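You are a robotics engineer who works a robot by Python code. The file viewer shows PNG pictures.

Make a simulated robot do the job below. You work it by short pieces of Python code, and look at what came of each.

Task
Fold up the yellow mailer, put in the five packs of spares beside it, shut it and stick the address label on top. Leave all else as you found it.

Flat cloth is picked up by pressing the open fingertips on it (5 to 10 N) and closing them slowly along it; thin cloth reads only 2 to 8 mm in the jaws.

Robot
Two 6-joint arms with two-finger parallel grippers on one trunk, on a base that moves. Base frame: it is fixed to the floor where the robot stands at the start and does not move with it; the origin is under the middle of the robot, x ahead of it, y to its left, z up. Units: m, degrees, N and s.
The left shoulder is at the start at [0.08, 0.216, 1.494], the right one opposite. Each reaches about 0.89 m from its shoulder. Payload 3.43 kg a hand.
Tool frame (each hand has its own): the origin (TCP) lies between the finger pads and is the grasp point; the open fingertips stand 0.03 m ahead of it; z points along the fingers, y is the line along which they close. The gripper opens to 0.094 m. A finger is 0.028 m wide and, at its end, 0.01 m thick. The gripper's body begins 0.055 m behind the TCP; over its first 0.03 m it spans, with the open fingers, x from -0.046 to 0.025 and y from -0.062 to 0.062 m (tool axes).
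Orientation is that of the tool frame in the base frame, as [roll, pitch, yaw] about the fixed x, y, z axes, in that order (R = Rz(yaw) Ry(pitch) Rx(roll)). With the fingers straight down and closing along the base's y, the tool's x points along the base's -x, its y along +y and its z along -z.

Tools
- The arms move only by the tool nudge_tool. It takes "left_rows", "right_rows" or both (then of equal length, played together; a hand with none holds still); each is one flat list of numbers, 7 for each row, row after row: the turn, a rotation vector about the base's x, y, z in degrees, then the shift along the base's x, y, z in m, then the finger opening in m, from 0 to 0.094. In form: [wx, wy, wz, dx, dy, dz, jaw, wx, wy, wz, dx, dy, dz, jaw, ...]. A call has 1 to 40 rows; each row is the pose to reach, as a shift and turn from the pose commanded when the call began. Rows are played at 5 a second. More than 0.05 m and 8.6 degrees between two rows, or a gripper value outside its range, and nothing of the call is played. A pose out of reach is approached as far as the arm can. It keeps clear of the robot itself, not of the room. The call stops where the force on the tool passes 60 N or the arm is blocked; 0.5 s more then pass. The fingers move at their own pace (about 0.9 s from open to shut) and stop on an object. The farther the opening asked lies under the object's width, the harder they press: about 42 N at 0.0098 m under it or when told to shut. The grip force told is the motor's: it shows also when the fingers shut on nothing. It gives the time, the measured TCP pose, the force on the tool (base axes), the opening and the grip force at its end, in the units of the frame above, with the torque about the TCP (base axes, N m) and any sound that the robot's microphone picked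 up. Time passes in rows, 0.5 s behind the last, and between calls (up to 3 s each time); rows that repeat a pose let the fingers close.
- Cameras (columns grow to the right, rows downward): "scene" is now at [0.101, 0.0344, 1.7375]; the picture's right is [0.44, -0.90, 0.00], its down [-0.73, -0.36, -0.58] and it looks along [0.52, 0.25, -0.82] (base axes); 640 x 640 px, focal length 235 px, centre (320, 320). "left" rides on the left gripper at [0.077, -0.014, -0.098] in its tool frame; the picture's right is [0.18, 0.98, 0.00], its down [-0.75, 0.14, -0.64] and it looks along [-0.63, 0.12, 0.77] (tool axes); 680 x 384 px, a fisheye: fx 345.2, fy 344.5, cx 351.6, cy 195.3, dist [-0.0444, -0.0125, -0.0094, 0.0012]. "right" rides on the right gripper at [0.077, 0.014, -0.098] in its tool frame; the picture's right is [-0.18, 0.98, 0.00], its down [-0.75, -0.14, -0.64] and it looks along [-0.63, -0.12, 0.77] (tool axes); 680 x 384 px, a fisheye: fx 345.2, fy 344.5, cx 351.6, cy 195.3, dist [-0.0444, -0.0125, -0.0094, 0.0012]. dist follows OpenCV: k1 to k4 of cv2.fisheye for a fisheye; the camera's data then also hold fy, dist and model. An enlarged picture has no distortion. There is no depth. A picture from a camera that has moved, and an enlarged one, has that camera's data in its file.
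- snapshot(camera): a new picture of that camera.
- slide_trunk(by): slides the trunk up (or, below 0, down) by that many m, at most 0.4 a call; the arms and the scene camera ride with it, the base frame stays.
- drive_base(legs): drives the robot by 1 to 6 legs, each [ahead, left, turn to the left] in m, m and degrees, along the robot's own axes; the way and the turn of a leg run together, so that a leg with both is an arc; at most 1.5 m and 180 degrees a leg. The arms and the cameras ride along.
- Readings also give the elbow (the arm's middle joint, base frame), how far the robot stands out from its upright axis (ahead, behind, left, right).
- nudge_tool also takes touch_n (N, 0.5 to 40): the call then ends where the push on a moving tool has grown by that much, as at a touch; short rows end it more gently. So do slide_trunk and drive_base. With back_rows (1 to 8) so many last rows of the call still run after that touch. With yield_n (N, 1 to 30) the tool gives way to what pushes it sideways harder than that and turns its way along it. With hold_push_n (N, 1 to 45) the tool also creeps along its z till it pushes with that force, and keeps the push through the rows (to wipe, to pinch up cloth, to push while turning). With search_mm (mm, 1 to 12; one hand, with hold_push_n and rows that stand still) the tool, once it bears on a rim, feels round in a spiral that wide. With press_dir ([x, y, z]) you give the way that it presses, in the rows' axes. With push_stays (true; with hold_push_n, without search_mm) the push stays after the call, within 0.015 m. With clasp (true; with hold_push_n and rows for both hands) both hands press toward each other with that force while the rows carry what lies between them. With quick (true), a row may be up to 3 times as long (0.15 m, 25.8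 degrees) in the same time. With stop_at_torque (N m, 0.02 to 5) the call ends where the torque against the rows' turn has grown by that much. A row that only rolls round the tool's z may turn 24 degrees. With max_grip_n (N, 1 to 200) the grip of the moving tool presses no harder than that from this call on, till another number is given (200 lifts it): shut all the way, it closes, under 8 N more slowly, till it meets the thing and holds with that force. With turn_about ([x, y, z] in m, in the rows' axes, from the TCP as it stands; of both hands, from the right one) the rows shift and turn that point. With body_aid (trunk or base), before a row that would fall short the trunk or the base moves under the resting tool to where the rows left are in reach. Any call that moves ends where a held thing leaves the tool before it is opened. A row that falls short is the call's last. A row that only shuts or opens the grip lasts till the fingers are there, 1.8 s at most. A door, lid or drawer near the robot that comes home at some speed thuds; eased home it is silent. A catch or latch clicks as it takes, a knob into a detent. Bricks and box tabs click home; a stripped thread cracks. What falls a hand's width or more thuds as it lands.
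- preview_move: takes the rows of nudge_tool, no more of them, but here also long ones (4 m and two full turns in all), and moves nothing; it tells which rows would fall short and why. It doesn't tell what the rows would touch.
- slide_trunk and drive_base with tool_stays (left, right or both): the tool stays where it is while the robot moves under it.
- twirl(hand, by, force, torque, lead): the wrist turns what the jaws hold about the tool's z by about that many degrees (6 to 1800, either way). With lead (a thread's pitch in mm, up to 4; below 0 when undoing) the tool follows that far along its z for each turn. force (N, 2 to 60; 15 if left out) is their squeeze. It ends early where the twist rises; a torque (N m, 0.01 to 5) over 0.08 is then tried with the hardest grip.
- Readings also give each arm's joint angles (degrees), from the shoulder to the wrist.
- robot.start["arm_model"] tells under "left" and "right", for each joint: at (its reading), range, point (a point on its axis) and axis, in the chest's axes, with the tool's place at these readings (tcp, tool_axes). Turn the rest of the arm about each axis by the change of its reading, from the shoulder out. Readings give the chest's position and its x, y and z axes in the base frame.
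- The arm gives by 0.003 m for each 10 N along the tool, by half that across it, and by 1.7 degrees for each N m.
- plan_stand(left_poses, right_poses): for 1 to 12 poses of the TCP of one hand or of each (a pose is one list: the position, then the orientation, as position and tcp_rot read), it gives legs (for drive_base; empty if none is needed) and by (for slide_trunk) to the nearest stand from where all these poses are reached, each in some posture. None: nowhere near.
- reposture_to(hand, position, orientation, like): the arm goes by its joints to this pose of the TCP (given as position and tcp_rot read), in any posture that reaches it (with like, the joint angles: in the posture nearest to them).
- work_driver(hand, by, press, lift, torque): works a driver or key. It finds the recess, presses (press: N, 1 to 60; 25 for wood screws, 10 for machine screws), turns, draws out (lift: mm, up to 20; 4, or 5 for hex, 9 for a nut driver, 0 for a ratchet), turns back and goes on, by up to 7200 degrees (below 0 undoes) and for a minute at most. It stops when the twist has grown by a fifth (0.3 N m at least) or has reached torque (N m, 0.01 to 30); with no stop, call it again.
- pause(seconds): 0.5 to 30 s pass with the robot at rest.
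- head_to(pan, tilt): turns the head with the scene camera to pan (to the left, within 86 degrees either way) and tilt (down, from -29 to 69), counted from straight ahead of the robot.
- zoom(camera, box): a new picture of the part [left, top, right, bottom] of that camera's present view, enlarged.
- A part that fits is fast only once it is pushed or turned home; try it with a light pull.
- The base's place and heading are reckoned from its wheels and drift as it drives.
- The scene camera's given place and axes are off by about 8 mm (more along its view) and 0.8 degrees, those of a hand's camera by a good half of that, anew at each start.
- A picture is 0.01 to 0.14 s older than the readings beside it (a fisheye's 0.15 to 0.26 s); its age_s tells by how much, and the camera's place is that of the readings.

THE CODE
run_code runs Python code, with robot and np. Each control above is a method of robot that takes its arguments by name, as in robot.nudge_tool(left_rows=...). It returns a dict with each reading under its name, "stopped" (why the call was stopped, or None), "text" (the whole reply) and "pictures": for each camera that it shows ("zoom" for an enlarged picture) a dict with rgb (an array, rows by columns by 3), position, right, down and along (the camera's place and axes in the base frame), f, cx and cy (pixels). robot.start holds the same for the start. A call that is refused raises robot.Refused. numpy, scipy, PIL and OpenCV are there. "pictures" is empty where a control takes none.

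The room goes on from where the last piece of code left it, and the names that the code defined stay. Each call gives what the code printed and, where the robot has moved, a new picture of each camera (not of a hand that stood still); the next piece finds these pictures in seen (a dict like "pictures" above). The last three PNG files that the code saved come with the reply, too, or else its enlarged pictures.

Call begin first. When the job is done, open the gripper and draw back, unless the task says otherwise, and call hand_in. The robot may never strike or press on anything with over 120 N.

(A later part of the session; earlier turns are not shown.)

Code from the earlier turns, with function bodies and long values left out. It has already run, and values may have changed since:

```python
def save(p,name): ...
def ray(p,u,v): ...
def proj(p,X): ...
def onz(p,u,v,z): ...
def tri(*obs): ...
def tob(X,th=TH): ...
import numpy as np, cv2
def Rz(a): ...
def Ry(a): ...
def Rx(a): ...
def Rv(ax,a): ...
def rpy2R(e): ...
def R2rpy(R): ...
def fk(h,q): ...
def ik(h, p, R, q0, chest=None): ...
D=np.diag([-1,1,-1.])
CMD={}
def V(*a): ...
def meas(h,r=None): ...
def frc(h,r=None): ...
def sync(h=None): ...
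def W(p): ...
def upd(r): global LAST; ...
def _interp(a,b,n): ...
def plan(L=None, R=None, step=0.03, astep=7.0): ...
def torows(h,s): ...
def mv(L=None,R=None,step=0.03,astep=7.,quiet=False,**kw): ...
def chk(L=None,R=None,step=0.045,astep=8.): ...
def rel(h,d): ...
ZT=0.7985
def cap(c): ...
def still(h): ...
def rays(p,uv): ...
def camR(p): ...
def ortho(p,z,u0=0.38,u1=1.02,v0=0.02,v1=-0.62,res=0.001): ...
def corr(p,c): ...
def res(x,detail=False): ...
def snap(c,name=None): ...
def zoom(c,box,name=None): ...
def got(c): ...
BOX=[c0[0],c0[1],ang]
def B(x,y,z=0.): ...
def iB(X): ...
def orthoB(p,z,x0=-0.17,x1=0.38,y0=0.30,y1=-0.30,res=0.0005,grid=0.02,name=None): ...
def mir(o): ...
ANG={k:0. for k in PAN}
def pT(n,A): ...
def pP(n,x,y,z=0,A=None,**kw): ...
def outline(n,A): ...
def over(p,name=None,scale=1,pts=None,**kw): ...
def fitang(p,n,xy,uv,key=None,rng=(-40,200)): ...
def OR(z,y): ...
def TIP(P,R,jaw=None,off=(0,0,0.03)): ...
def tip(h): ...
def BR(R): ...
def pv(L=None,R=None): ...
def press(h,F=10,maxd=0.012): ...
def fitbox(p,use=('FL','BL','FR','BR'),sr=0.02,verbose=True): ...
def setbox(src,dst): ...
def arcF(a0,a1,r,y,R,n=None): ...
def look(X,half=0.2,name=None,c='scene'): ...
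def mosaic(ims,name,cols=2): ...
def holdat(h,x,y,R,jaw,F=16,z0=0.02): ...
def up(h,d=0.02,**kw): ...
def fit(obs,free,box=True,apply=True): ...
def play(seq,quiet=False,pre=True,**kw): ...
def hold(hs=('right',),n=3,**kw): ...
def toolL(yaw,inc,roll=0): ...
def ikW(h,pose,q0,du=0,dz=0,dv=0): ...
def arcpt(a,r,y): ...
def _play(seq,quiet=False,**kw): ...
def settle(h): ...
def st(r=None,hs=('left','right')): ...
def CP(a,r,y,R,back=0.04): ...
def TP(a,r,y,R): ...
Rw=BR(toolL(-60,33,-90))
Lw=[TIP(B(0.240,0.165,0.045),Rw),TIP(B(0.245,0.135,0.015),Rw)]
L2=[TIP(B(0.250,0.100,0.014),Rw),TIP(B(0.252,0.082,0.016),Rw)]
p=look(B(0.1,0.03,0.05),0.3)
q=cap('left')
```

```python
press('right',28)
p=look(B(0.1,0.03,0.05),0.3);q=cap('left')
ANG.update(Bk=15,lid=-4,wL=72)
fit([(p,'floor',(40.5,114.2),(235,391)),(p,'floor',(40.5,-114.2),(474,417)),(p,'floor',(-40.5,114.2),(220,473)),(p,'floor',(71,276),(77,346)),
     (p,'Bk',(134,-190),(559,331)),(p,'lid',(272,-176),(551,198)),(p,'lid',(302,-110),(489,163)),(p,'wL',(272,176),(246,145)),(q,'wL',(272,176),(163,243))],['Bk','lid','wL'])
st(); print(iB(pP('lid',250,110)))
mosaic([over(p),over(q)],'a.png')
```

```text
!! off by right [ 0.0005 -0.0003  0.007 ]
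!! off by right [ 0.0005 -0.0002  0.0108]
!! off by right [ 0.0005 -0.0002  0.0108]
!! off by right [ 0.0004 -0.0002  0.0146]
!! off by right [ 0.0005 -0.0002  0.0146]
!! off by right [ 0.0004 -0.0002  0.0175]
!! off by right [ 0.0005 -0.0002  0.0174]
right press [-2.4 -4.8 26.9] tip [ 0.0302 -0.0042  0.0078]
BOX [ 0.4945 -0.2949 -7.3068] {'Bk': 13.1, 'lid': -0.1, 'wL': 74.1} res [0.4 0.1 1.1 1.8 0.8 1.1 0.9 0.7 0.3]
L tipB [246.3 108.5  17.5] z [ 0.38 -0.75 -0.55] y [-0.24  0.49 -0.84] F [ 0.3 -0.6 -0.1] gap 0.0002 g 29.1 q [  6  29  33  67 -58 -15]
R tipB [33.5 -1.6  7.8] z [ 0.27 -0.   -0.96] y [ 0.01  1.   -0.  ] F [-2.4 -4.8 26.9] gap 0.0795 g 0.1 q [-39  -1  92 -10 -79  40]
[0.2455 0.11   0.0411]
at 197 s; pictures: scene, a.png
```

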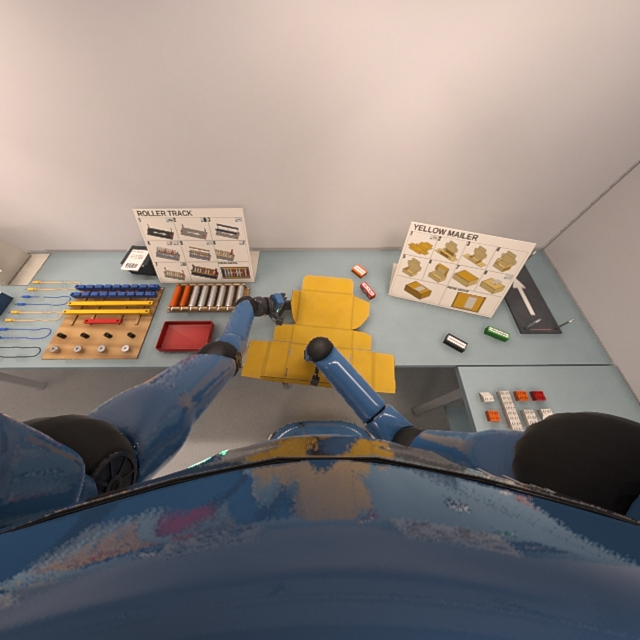

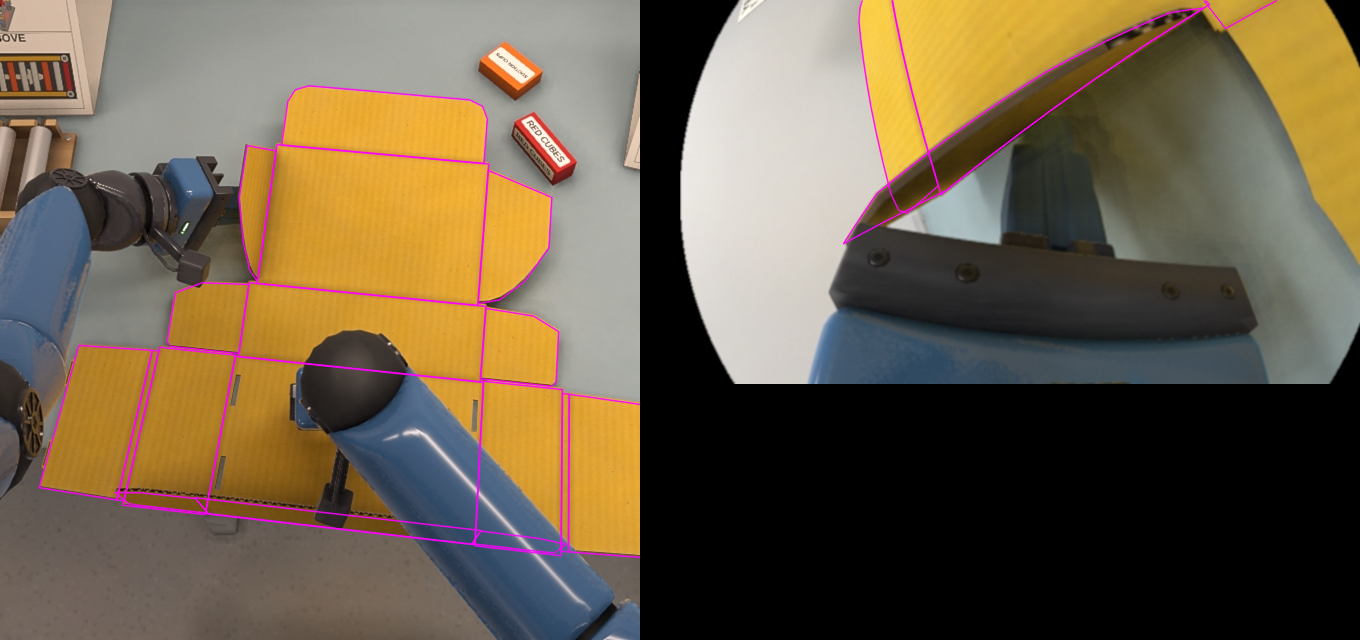

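```python
def syncF(h):
    p,R=meas(h);F=frc(h)
    if np.linalg.norm(F)<2.5: F=F*0
    Fl=R.T@F;CMD[h]=(p-R@(Fl*V(0.00015,0.00015,0.0003)),R)
syncF('right'); settle('left')
Ra=BR(toolL(-60,24,-90));Rb=BR(toolL(-62,12,-90))
Lw=[TIP(B(0.243,0.104,0.028),Ra),TIP(B(0.238,0.102,0.050),Rb)]
chk(L=Lw)
mv(L=Lw,step=0.004,astep=2);st(hs=['right'])
p=look(B(0.1,0.03,0.05),0.3);q=cap('left');mosaic([over(p,Bk=20),over(q,Bk=20)],'a.png')
```

```text
resync left [-0.0005  0.0016 -0.0014]
left 4 bad [(1, 0.005), (2, 0.011), (3, 0.018)] qend [  9.  36.  12.  88. -70. -40.] min [  7.  34.  12.  75. -70. -40.] max [  9.  37.  20.  88. -60. -27.] maxstep 7.0
Traceback (most recent call last):
  File "code42", line 10, in <module>
    mv(L=Lw,step=0.004,astep=2);st(hs=['right'])
    ~~^^^^^^^^^^^^^^^^^^^^^^^^^
  File "code30", line 8, in play
    if 'fall short' in t: raise RuntimeError(t)
                          ^^^^^^^^^^^^^^^^^^^^^
RuntimeError: left hand would fall short: row 5, 6, 7, 8, 9, 10, 11, 12 (row 5: the arm is stretched; short by 0.002 m and 3.0 degrees; the last pose is in reach with the trunk moved by -0.15 m; with body_aid the robot looks for a place from which the rows are in reach)
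at 198 s; pictures: scene
```

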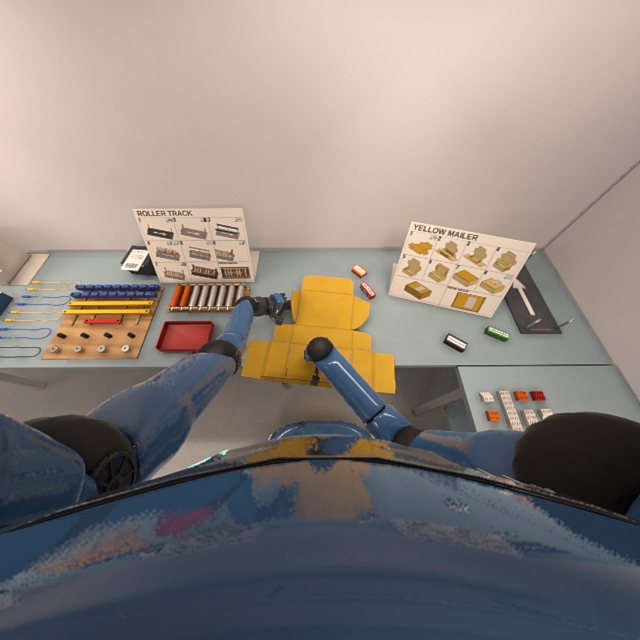

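```python
def press(h,F=10,maxd=0.014):
    tot=0
    for i in range(6):
        hold((h,),3); f=frc(h)[2]
        if abs(f-F)<2.5: break
        d=float(np.clip((F-f)*0.0003,-0.004,0.004)); tot+=d
        if tot>maxd: print('press: too deep');break
        mv(**{h[0].upper():(rel(h,[0,0,-d]),None)},quiet=True,pre=False)
    print(h,'press',frc(h).round(1),'tip',(iB(tip(h))*1000).round(1))
press('right',9)
r=upd(robot.slide_trunk(by=-0.08,tool_stays='both')); st(); syncF('left');syncF('right')
press('right',26)
mv(L=Lw,step=0.004,astep=2);st(hs=['right'])
p=look(B(0.1,0.03,0.05),0.3);q=cap('left');mosaic([over(p,Bk=20),over(q,Bk=20)],'a.png')
```

```text
right press [-2.4 -0.3  9.2] tip [33.5 -1.5  7.9]
L tipB [248.1 109.5  16.6] z [ 0.38 -0.75 -0.55] y [-0.24  0.49 -0.84] F [ 0.3 -1.  -0.1] gap 0.0002 g 29.2 q [  6  20  62  57 -68   5]
R tipB [33.  -1.6  9. ] z [ 0.26 -0.   -0.97] y [0.01 1.   0.  ] F [-0.5 -1.8 10. ] gap 0.0796 g 0.1 q [-39  -1 106 -10 -93  38]
right press [-0.6 -4.6 24.2] tip [33.1 -1.6  9. ]
L tipB [236.7 101.8  49.4] z [ 0.34 -0.92 -0.21] y [-0.08  0.19 -0.98] F [ 0.7  0.8 -0.8] gap 0.0002 g 29.0 q [ 10  24  47  82 -76 -16]
R tipB [33.1 -1.5  9. ] z [ 0.27 -0.   -0.96] y [0.02 1.   0.  ] F [-1.4 -3.9 23.9] gap 0.0796 g 0.1 q [-39  -1 106 -10 -93  38]
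at 210 s; pictures: scene, left, a.png
```

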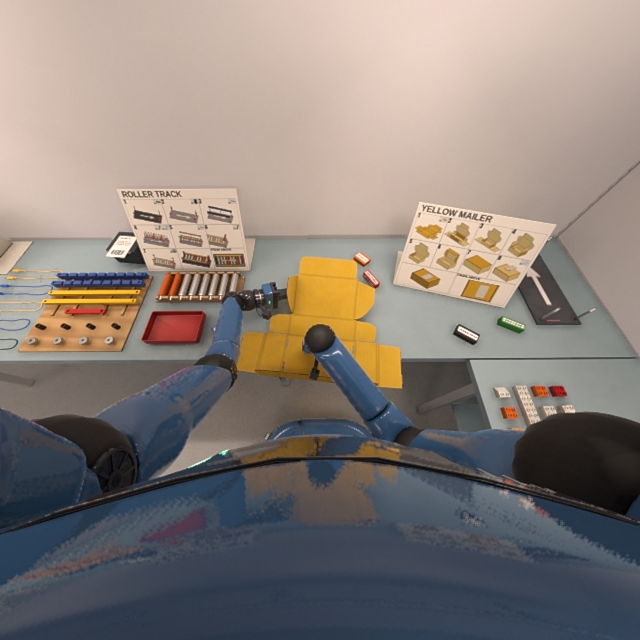

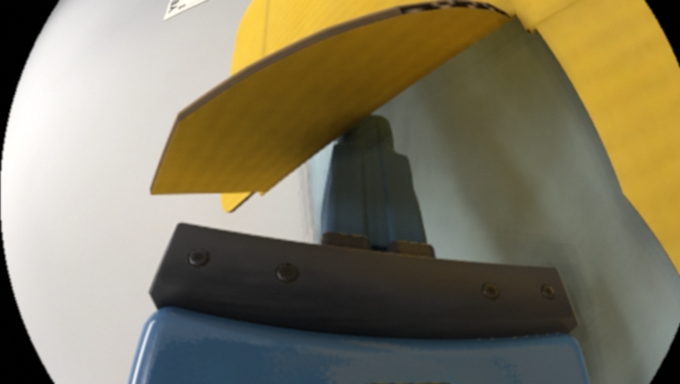

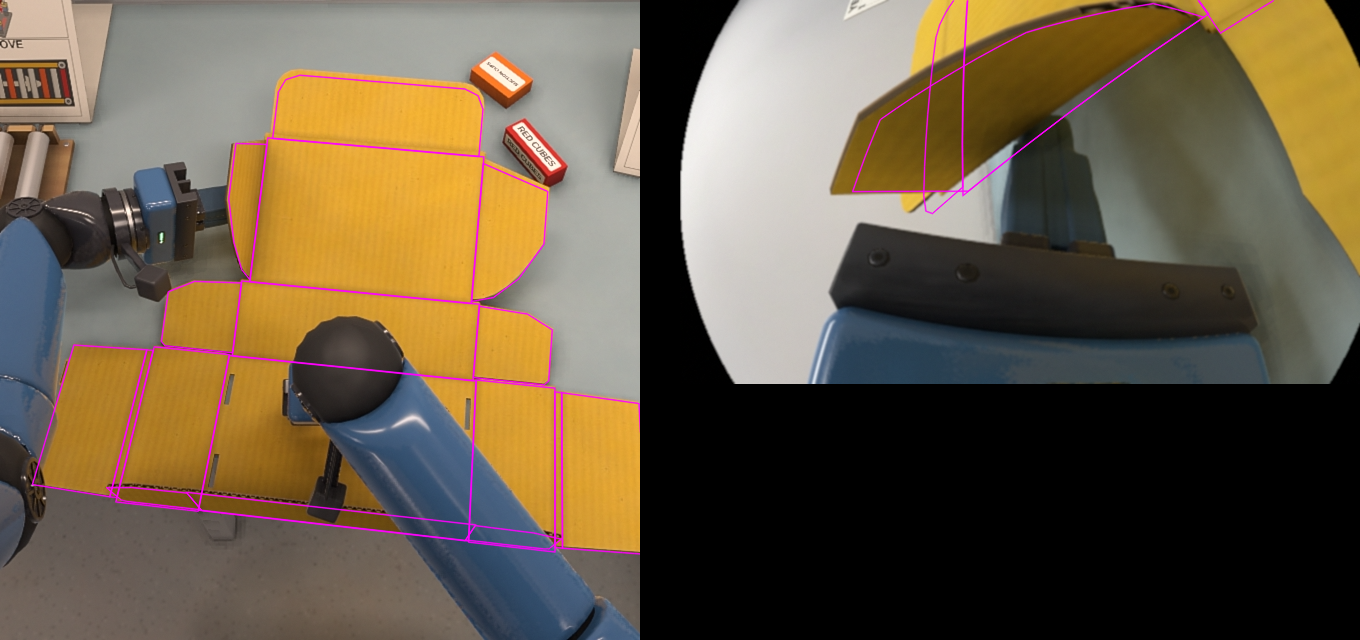

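```python
Rc=BR(toolL(-68,10,-90))
Lw=[TIP(B(0.225,0.090,0.054),Rc),TP(26,0.148,0.080,Rc)]+[TP(a,0.142,0.080,Rc) for a in np.arange(31,62,5)]
chk(L=Lw)
mv(L=Lw,step=0.004,astep=2);st(hs=['right'])
p=look(B(0.1,0.03,0.05),0.3);q=cap('left');mosaic([over(p,Bk=60,lid=8),over(q,Bk=60,lid=8)],'a.png')
```

```text
left 9 bad [] qend [ 11.   7.  84.  80. -86.   2.] min [  9.   7.  42.  80. -86. -20.] max [ 11.  27.  84.  83. -81.   2.] maxstep 12.0
L tipB [144.9  83.2 125.8] z [ 0.24 -0.96 -0.17] y [-0.04  0.16 -0.99] F [ 4.5  9.2 -1.7] gap 0.0002 g 29.5 q [ 12   7  84  80 -87   2]
R tipB [32.2 -2.8 10.1] z [ 0.26 -0.01 -0.96] y [0.03 1.   0.  ] F [-3.5 -9.4 29. ] gap 0.0792 g 0.0 q [-39  -1 107 -10 -94  39]
at 218 s; pictures: scene, left, a.png
```

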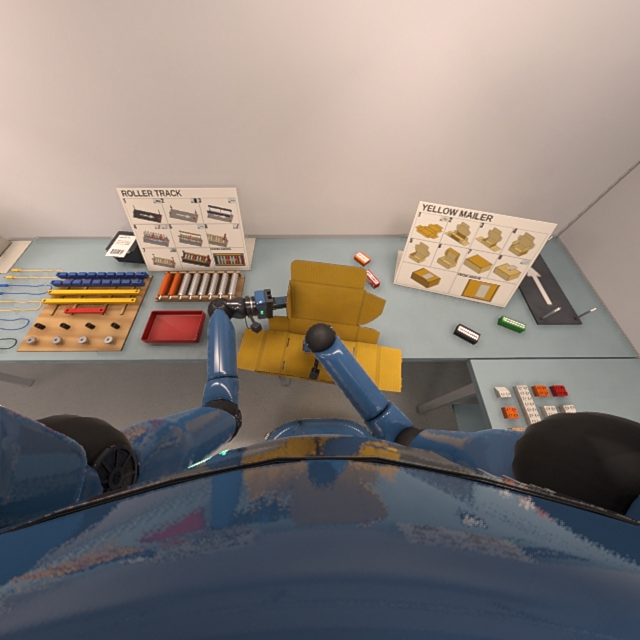

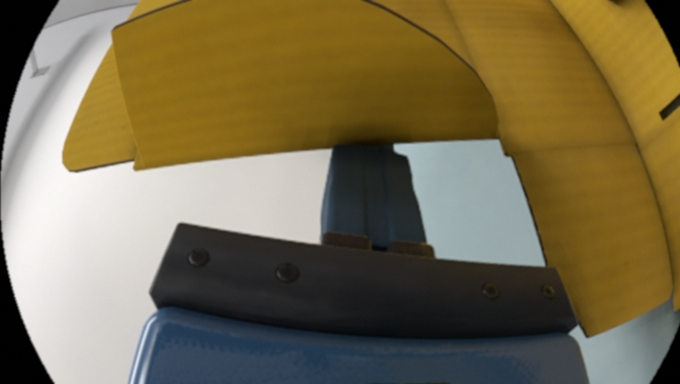

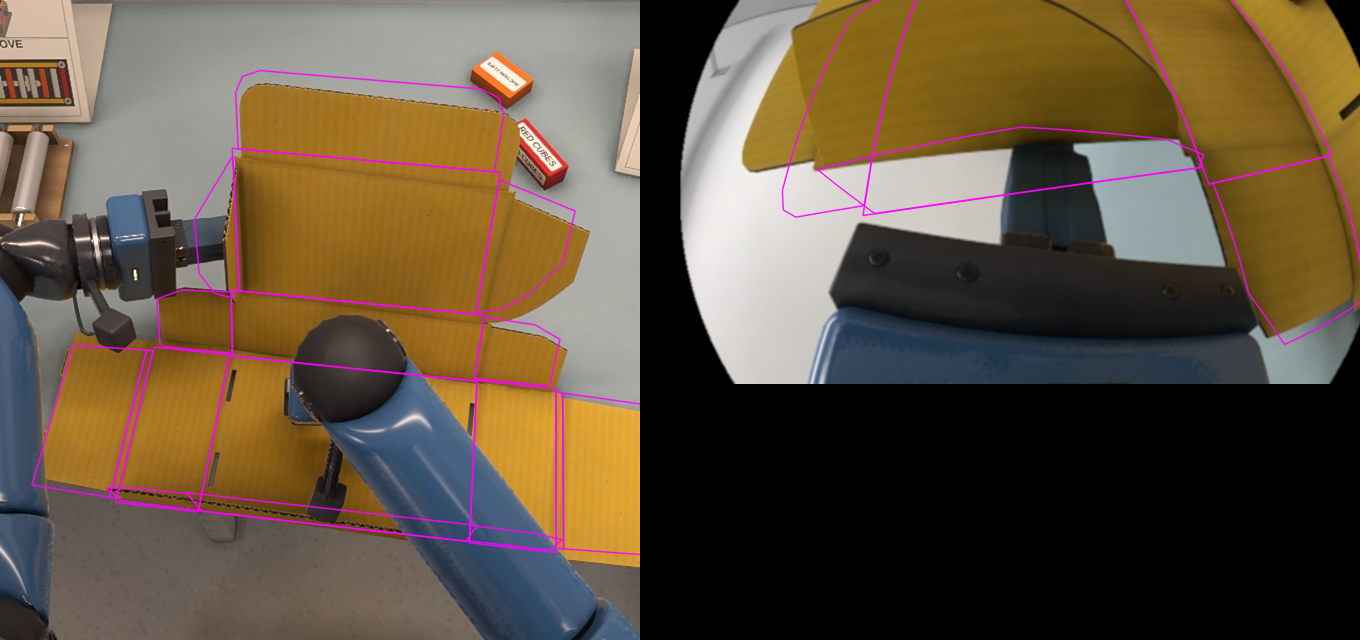

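```python
mv(L=(rel('left',Rz(BOX[2])@V(0,0.008,0)),None),step=0.003);st(hs=['right'])
p=look(B(0.1,0.03,0.05),0.3);q=cap('left');qr=cap('right');mosaic([p['rgb'],q['rgb']],'a.png')
```

```text
L tipB [145.8  87.  125.8] z [ 0.24 -0.96 -0.17] y [-0.05  0.16 -0.99] F [ 1.7  2.3 -2.5] gap 0.0002 g 28.8 q [ 12   8  84  80 -88   2]
R tipB [32.7 -3.3  7.6] z [ 0.26 -0.01 -0.96] y [0.03 1.   0.  ] F [-2.1 -5.2 25.8] gap 0.0792 g 0.2 q [-39  -1 107 -10 -94  39]
at 219 s; pictures: scene, left, a.png
```

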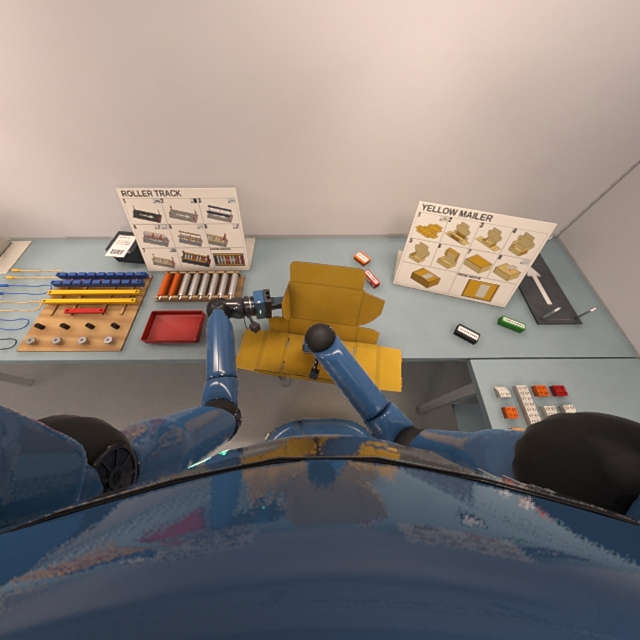

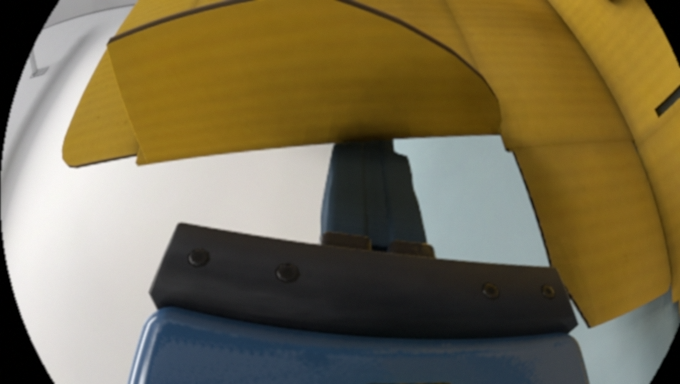

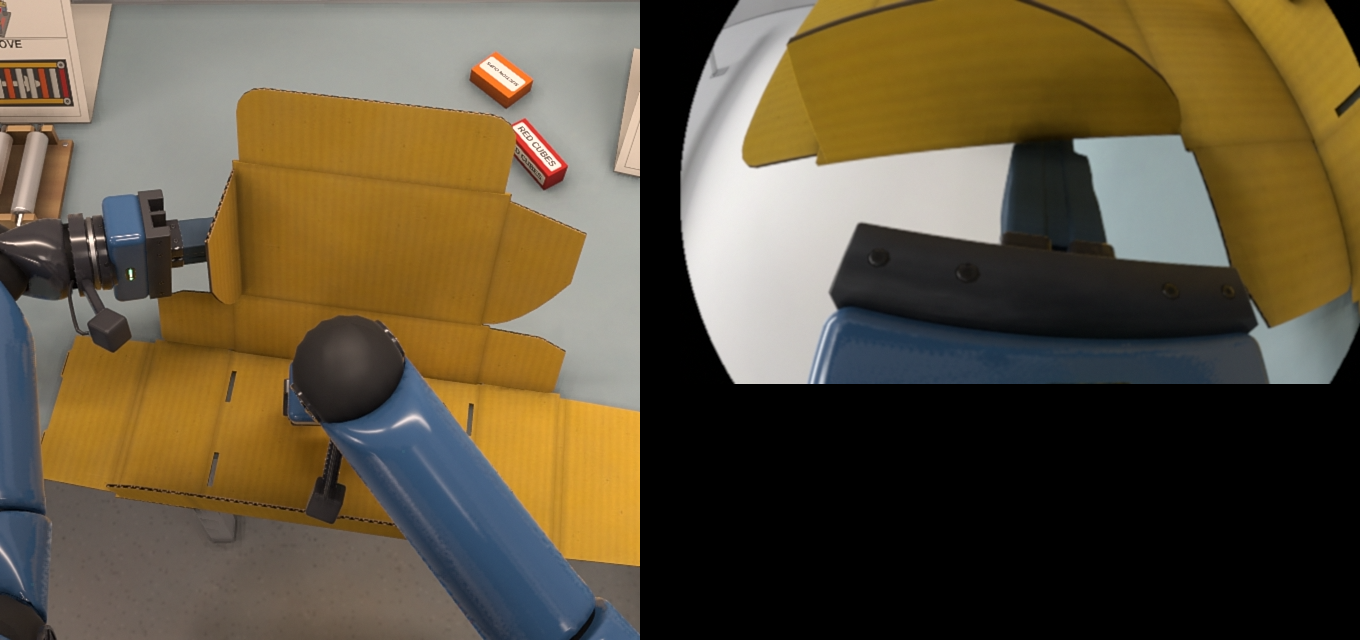

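```python
ANG.update(Bk=60,lid=10,wL=75)
fit([(p,'floor',(40.5,114.2),(231,386)),(p,'floor',(40.5,-114.2),(471,419)),(p,'floor',(-40.5,114.2),(213,469)),(p,'floor',(71,276),(76,335)),
     (p,'Bk',(134,-190),(565,351)),(p,'lid',(272,-176),(586,235)),(p,'lid',(302,-110),(511,196)),(p,'lid',(302,110),(233,160)),(q,'lid',(302,110),(138,165)),(q,'Bk',(134,190),(590,327)),(q,'wL',(272,176),(109,41))],['Bk','lid','wL'])
st();t=iB(tip('left'));a0=np.degrees(np.arctan2(t[2]-0.002,t[0]-0.077));r0=np.hypot(t[2]-0.002,t[0]-0.077);print(a0,r0)
def arcrel(h,a0,a1,hx=0.077,n=None,rot=0.):
    # rotate present commanded tip about the back crease by (a1-a0), orientation by rot*angle
    p0,R0=CMD[h];T=p0+0.03*R0[:,2];c=B(hx,0,0.002);ax=BR(np.eye(3))@V(0,-1,0)
    n=n or max(1,int(abs(a1-a0)/4))
    return [TIP(c+Rv(ax,a)@(T-c),Rv(ax,a*rot)@R0) for a in np.linspace(0,a1-a0,n+1)[1:]]
Lw=arcrel('left',a0,88)
chk(L=Lw)
mv(L=Lw,step=0.005);st(hs=['right'])
p=look(B(0.05,0.03,0.1),0.3);q=cap('left');mosaic([over(p,Bk=85,lid=18),over(q,Bk=85,lid=18)],'a.png')
```

```text
BOX [ 0.4987 -0.2965 -9.4492] {'Bk': 73.0, 'lid': 3.1, 'wL': 82.4} res [4.  3.7 6.4 5.  0.2 2.8 4.  5.9 4.5 9.5 5.9]
L tipB [138.1  93.2 125.8] z [ 0.24 -0.96 -0.17] y [-0.05  0.16 -0.99] F [ 1.7  2.3 -2.5] gap 0.0002 g 28.8 q [ 12   8  84  80 -88   2]
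R tipB [28.4 -1.3  7.6] z [ 0.26 -0.01 -0.96] y [0.03 1.   0.  ] F [-2.1 -5.2 25.8] gap 0.0792 g 0.2 q [-39  -1 107 -10 -94  39]
63.74702553164355 0.13803175180615398
left 6 bad [] qend [ 16.  -1.  97.  80. -91.   6.] min [ 13.  -1.  87.  80. -91.   3.] max [ 16.   6.  97.  80. -88.   6.] maxstep 2.0
L tipB [ 81.1  93.9 139.6] z [ 0.24 -0.95 -0.17] y [-0.05  0.17 -0.99] F [1.7 0.7 0. ] gap 0.0002 g 28.8 q [ 16  -1  96  80 -92   6]
R tipB [27.7 -0.8  8.8] z [ 0.27 -0.01 -0.96] y [ 0.03  1.   -0.  ] F [-2.3 -5.5 24.4] gap 0.0792 g 0.1 q [-39  -1 107 -10 -94  39]
at 221 s; pictures: scene, left, a.png
```

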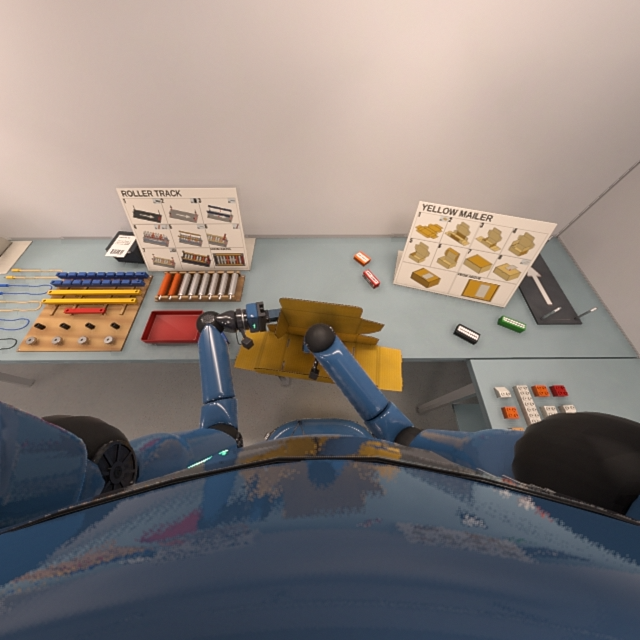

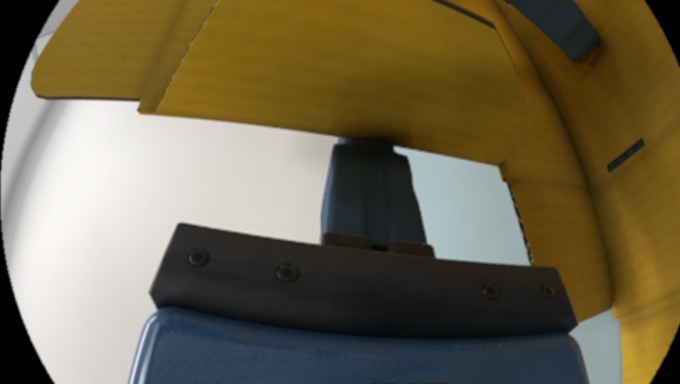

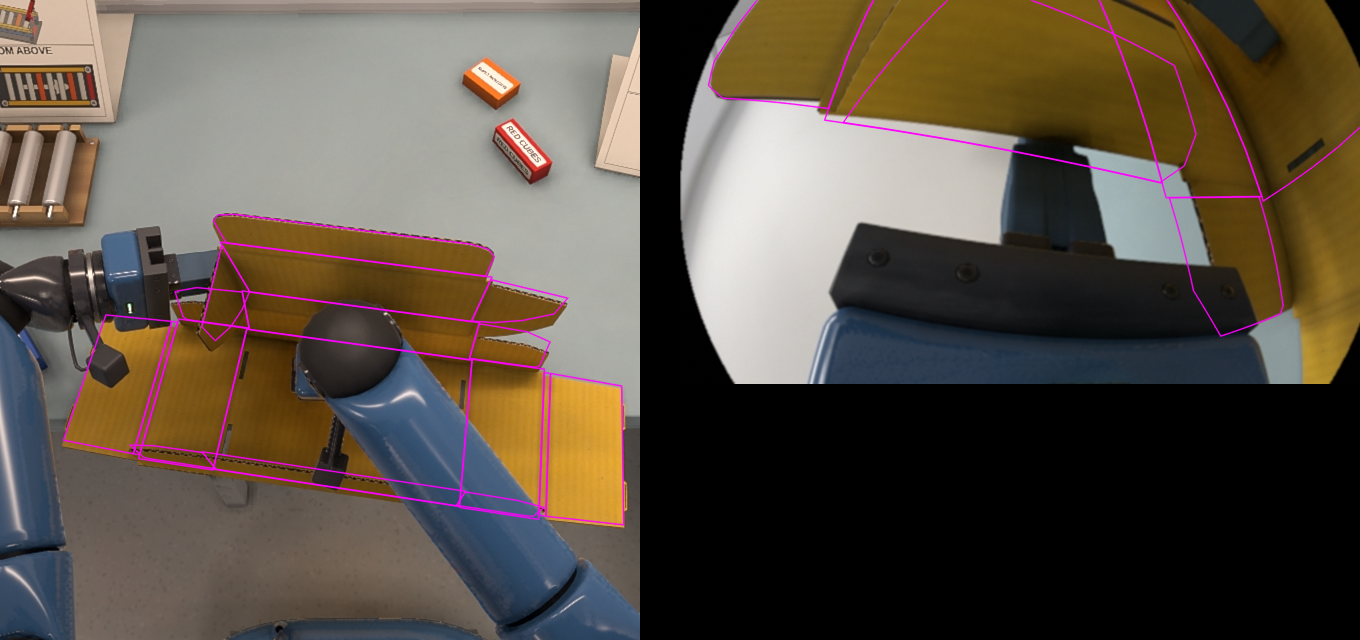

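```python
mv(L=arcrel('left',88,36),step=0.008,quiet=True)
mv(L=(rel('left',Rz(BOX[2])@V(0,0.07,0.01)),None),step=0.01)
up('right',0.035)
r=upd(robot.slide_trunk(by=0.07,tool_stays='both')); sync(); st()
p=look(B(0.05,0.0,0.05),0.33);q=cap('left');mosaic([over(p,Bk=55,lid=0),over(q,Bk=55,lid=0)],'a.png')
```

```text
L tipB [187.9 161.9  93.5] z [ 0.24 -0.96 -0.17] y [-0.05  0.17 -0.99] F [ 0.4  0.3 -0.6] gap 0.0002 g 29.0 q [ 18  22  57  80 -91 -10]
L tipB [188.9 161.6  92.8] z [ 0.24 -0.96 -0.17] y [-0.05  0.16 -0.99] F [-0.1  1.   0.4] gap 0.0002 g 29.4 q [ 18  33  24  80 -87 -32]
R tipB [29.5  0.4 30.4] z [ 0.26 -0.01 -0.96] y [ 0.02  1.   -0.  ] F [ 0.6  0.1 -0.5] gap 0.0797 g 0.0 q [-39  -2  99 -10 -86  39]
at 232 s; pictures: scene, right, left, a.png
```

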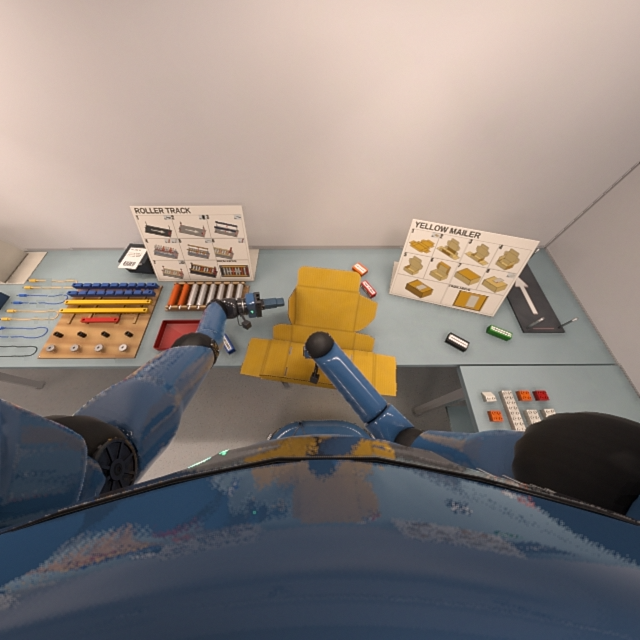

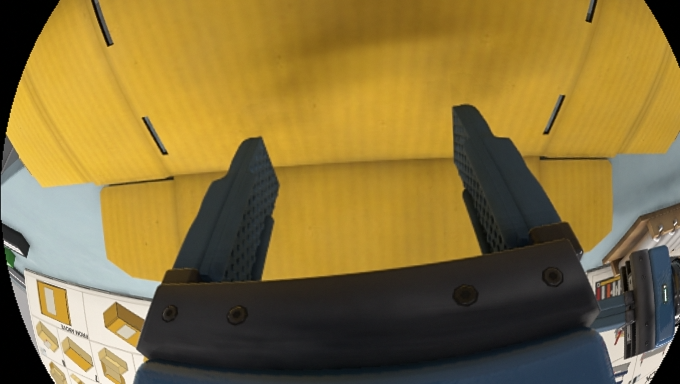

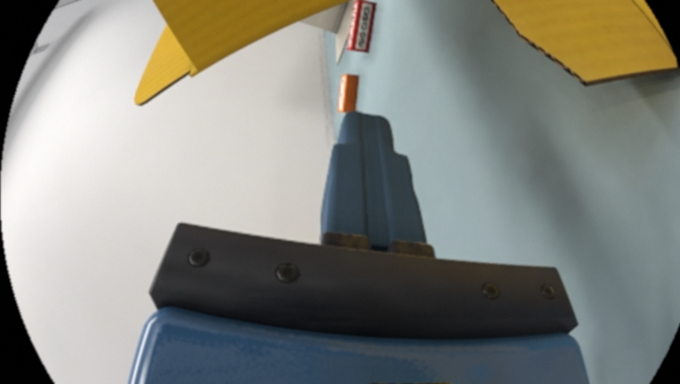

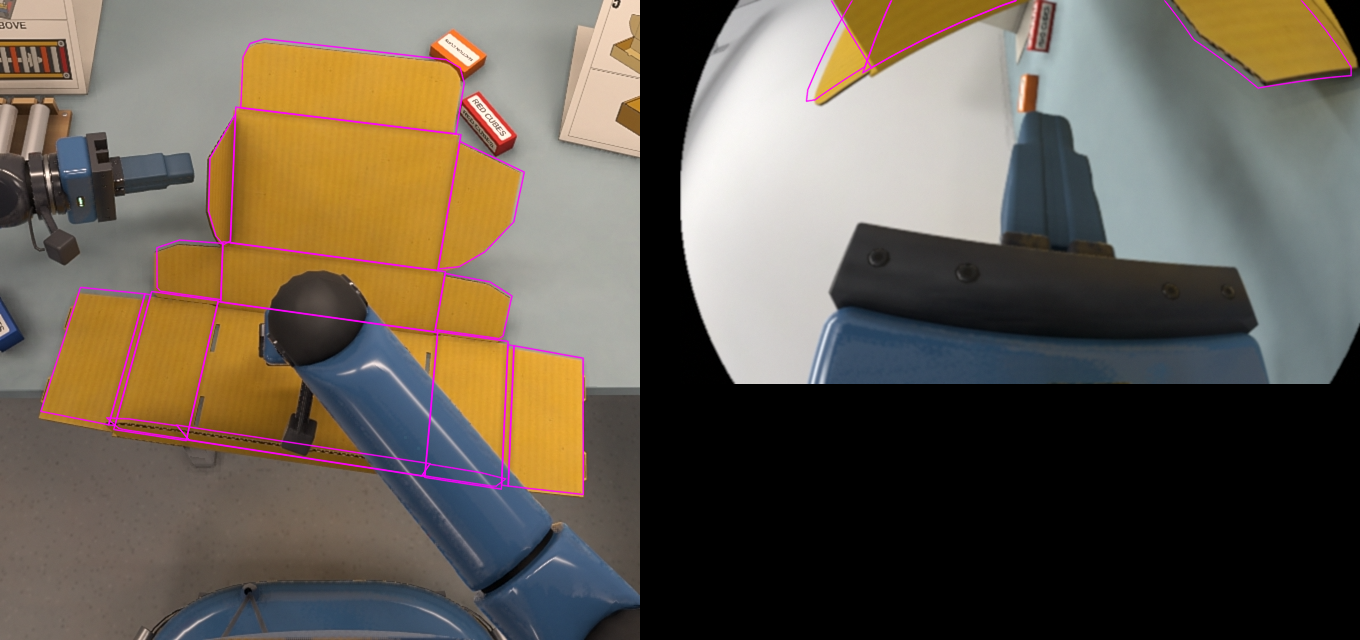

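```python
ANG.update(Bk=55,lid=-2)
fit([(p,'floor',(40.5,114.2),(214,338)),(p,'floor',(-40.5,114.2),(199,410)),(p,'floor',(71,276),(80,292)),(p,'floor',(71,-276),(583,359)),(p,'floor',(-71,-276),(584,496)),(p,'floor',(-71,276),(39,417)),(p,'F',(-152,118),(183,433))],['F'])
mv(L=TIP(B(0.15,0.22,0.13),BR(toolL(-62,20,-90))),quiet=True)
Rg=BR(Rz(90)@D)
xw=-0.077-0.04*np.cos(np.radians(ANG['F']))
Rw_=[TIP(B(0.0,-0.01,0.10),BR(Ry(-10)@D)),TIP(B(xw,-0.035,0.10),BR(Ry(-8)@Rz(90)@D),0.06),TIP(B(xw,-0.035,0.022),Rg,0.06)]
chk(R=Rw_)
mv(R=Rw_,step=0.02)
mv(R=(None,None,0.0),max_grip_n=25)
p=look(B(0.05,0.0,0.05),0.33);over(p,'a.png');
```

```text
BOX [ 0.4944 -0.2973 -8.8608] {'F': 85.2} res [2.8 2.1 1.2 0.4 1.2 1.6 6.1]
right 16 bad [] qend [-43. -10. 108.   0. -97. -39.] min [ -48.  -12.  106.   -9. -106.  -39.] max [-40.  -2. 123.   0. -95.  47.] maxstep 9.0
R tipB [-80.6 -34.6  23.5] z [-0. -0. -1.] y [-0.99  0.15  0.  ] F [ 0.3 -0.5  0.1] gap 0.06 g 0.0 q [-43 -10 108   0 -98 -38]
R tipB [-80.6 -35.3  23.2] z [-0. -0. -1.] y [-0.99  0.15  0.  ] F [-0.4  0.2 -0.2] gap 0.0071 g 32.5 q [-43 -10 108   0 -98 -38]
at 241 s; pictures: scene, right, left, a.png
```

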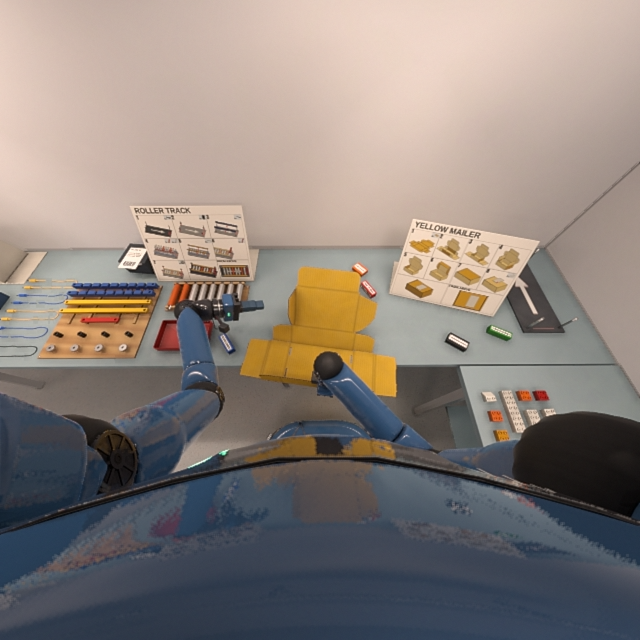

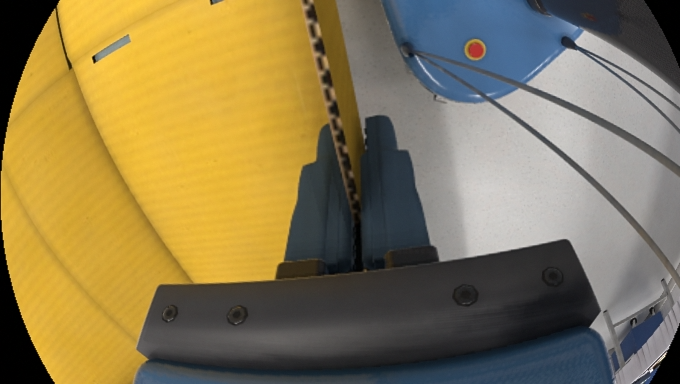

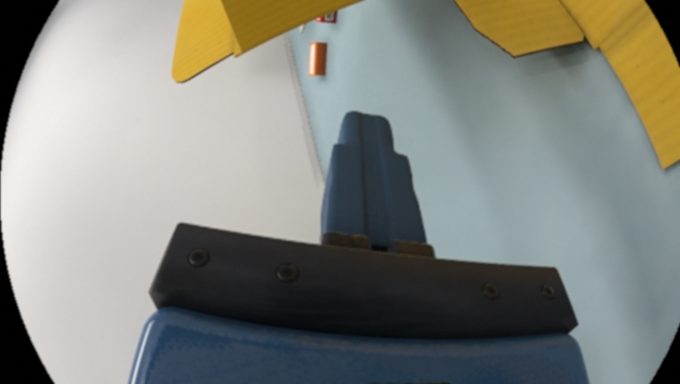

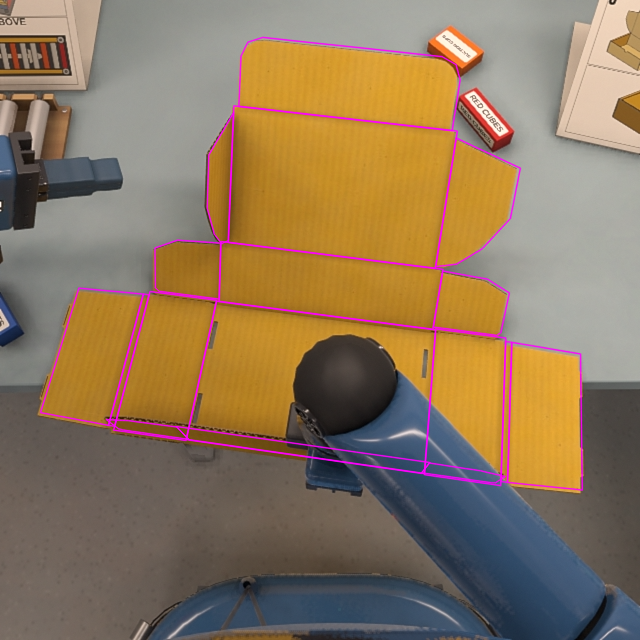

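```python
def carry(h,new,dz=0.0):
    p0,R0=CMD[h];da=new[2]-BOX[2]
    return (V(new[0],new[1],ZT+dz)+Rz(da)@(p0-V(BOX[0],BOX[1],ZT)),Rz(da)@R0)
hold(('right',),4);st(hs=['right'])
new=[0.56,-0.295,0.]
mv(R=carry('right',new,0.001),step=0.005,astep=1.5); BOX[:]=new
mv(R=(rel('right',[-0.003,0,0]),None,0.05),quiet=True);hold(('right',),3)
mv(R=[TIP(B(-0.08,-0.04,0.10),Ry(-8)@Rz(90)@D),TIP(B(-0.06,-0.25,0.10),Ry(-8)@Rz(90)@D,0.094)],step=0.02)
p=look(B(0.05,0.0,0.05),0.33);over(p,'a.png');
```

```text
R tipB [-80.6 -35.3  23. ] z [-0. -0. -1.] y [-0.99  0.15  0.  ] F [-0.4 -0.8  0.5] gap 0.0071 g 32.1 q [-43 -10 108   0 -98 -38]
R tipB [-10.8 -35.1  23.8] z [-0. -0. -1.] y [-1. -0.  0.] F [-0.1  0.8  0.4] gap 0.007 g 32.8 q [-34  -3 101   0 -98 -57]
R tipB [ -61.5 -249.6  103.9] z [ 0.14 -0.   -0.99] y [-0.99 -0.   -0.14] F [-0.5 -0.8  0.2] gap 0.0939 g 0.2 q [   6  -12  123    1 -103  -96]
at 250 s; pictures: scene, right, a.png
```

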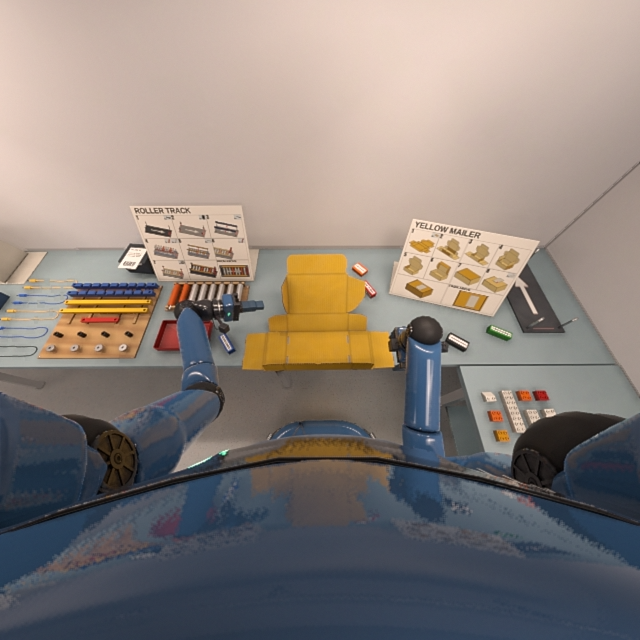

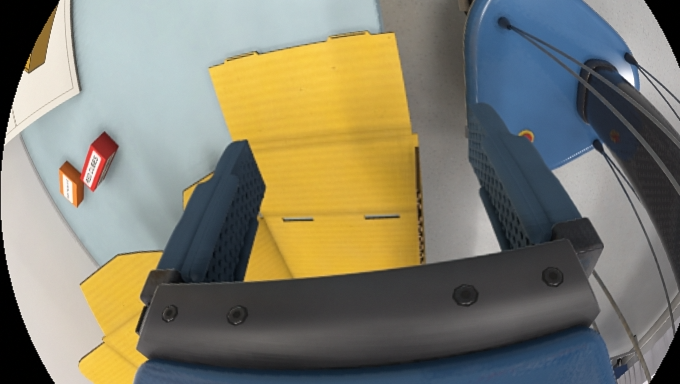

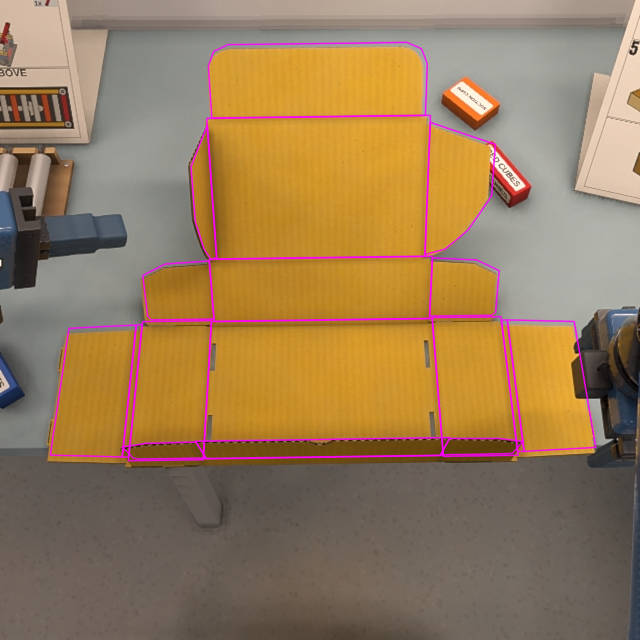

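```python
fit([(p,'floor',(40.5,114.2),(213,357)),(p,'floor',(40.5,-114.2),(427,353)),(p,'floor',(71,276),(67,333)),(p,'floor',(71,-276),(573,326)),(p,'floor',(-71,276),(48,461)),(p,'F',(-152,118),(203,442)),(p,'F',(-152,-118),(442,438))],['F'])
RH=BR(Rx(8)@Rz(90)@D)
mv(R=TIP(B(0.010,-0.235,0.05),RH,0.09),quiet=True)
holdat('right',0.010,-0.235,RH,0.09,F=26,z0=0.02)
Rc=BR(toolL(-68,14,-90))
Lw=[TP(42,0.135,0.16,Rc),TP(43,0.135,0.084,Rc)]
L2=[TP(a,0.135,0.084,Rc) for a in np.arange(47,131,4)]
chk(L=Lw+L2)
```

```text
BOX [ 0.5541 -0.2942  0.1619] {'F': 89.3} res [1.3 0.5 0.5 0.9 0.3 8.8 6.9]
!! off by right [-0.0009  0.001   0.0055]
right press [-3.7  1.1 25.9] tip [   9.6 -235.3    6.1]
left 25 bad [] qend [ 18. -10.  91.  77. -83.  -8.] min [ 11. -10.  37.  73. -87. -23.] max [ 23.  28.  91.  80. -75.  -2.] maxstep 18.0
at 260 s; pictures: scene, right
```

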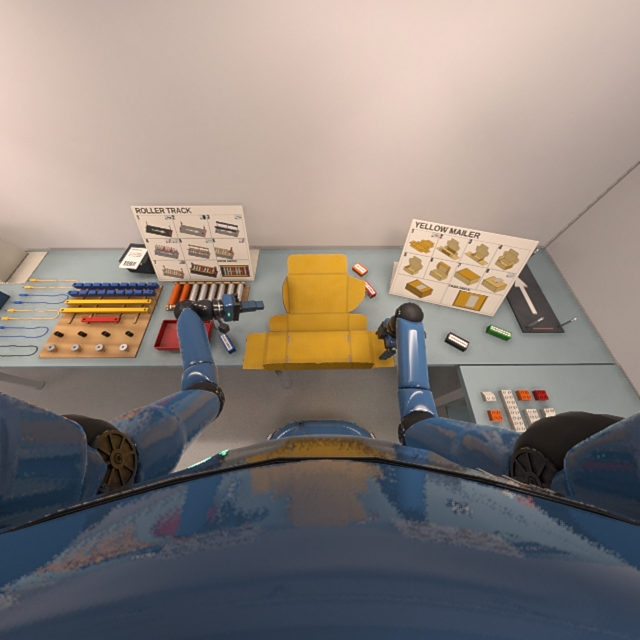

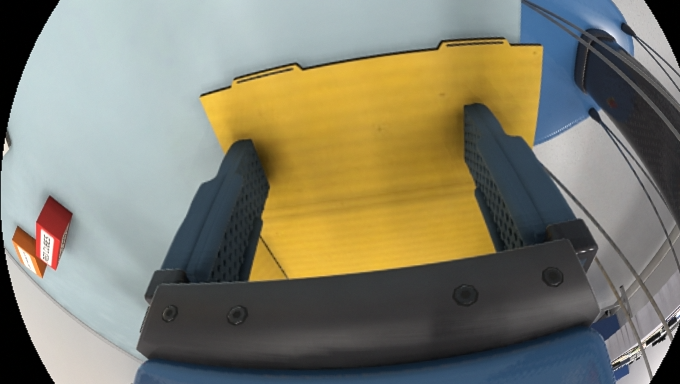

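```python
Lw=[TP(40,0.138,0.17,Rc),TP(40,0.138,0.084,Rc)]
mv(L=Lw,step=0.008)
L2=[TP(a,0.137,0.084,Rc) for a in np.arange(44,105,4)]
mv(L=L2,step=0.006);st(hs=['right'])
p=look(B(0.03,0.0,0.1),0.3);q=cap('left');qr=cap('right');mosaic([over(p,Bk=110,lid=5),over(q,Bk=110,lid=5)],'a.png')
```

```text
!! off by left [-0.0009  0.0076  0.0039]
L tipB [182.   91.6  94.7] z [ 0.37 -0.9  -0.24] y [-0.09  0.22 -0.97] F [3.  8.1 2.8] gap 0.0002 g 29.0 q [ 12  23  46  80 -75 -18]
L tipB [ 42.3  87.7 135.6] z [ 0.37 -0.9  -0.24] y [-0.09  0.23 -0.97] F [2.5 1.3 0. ] gap 0.0002 g 29.2 q [ 16  -4  90  76 -83  -2]
R tipB [   9.5 -235.1    6. ] z [-0.    0.13 -0.99] y [-1. -0.  0.] F [-3.5  0.6 26.6] gap 0.0897 g 0.2 q [  7   3  91   8 -94 -97]
at 272 s; pictures: scene, left, a.png
```

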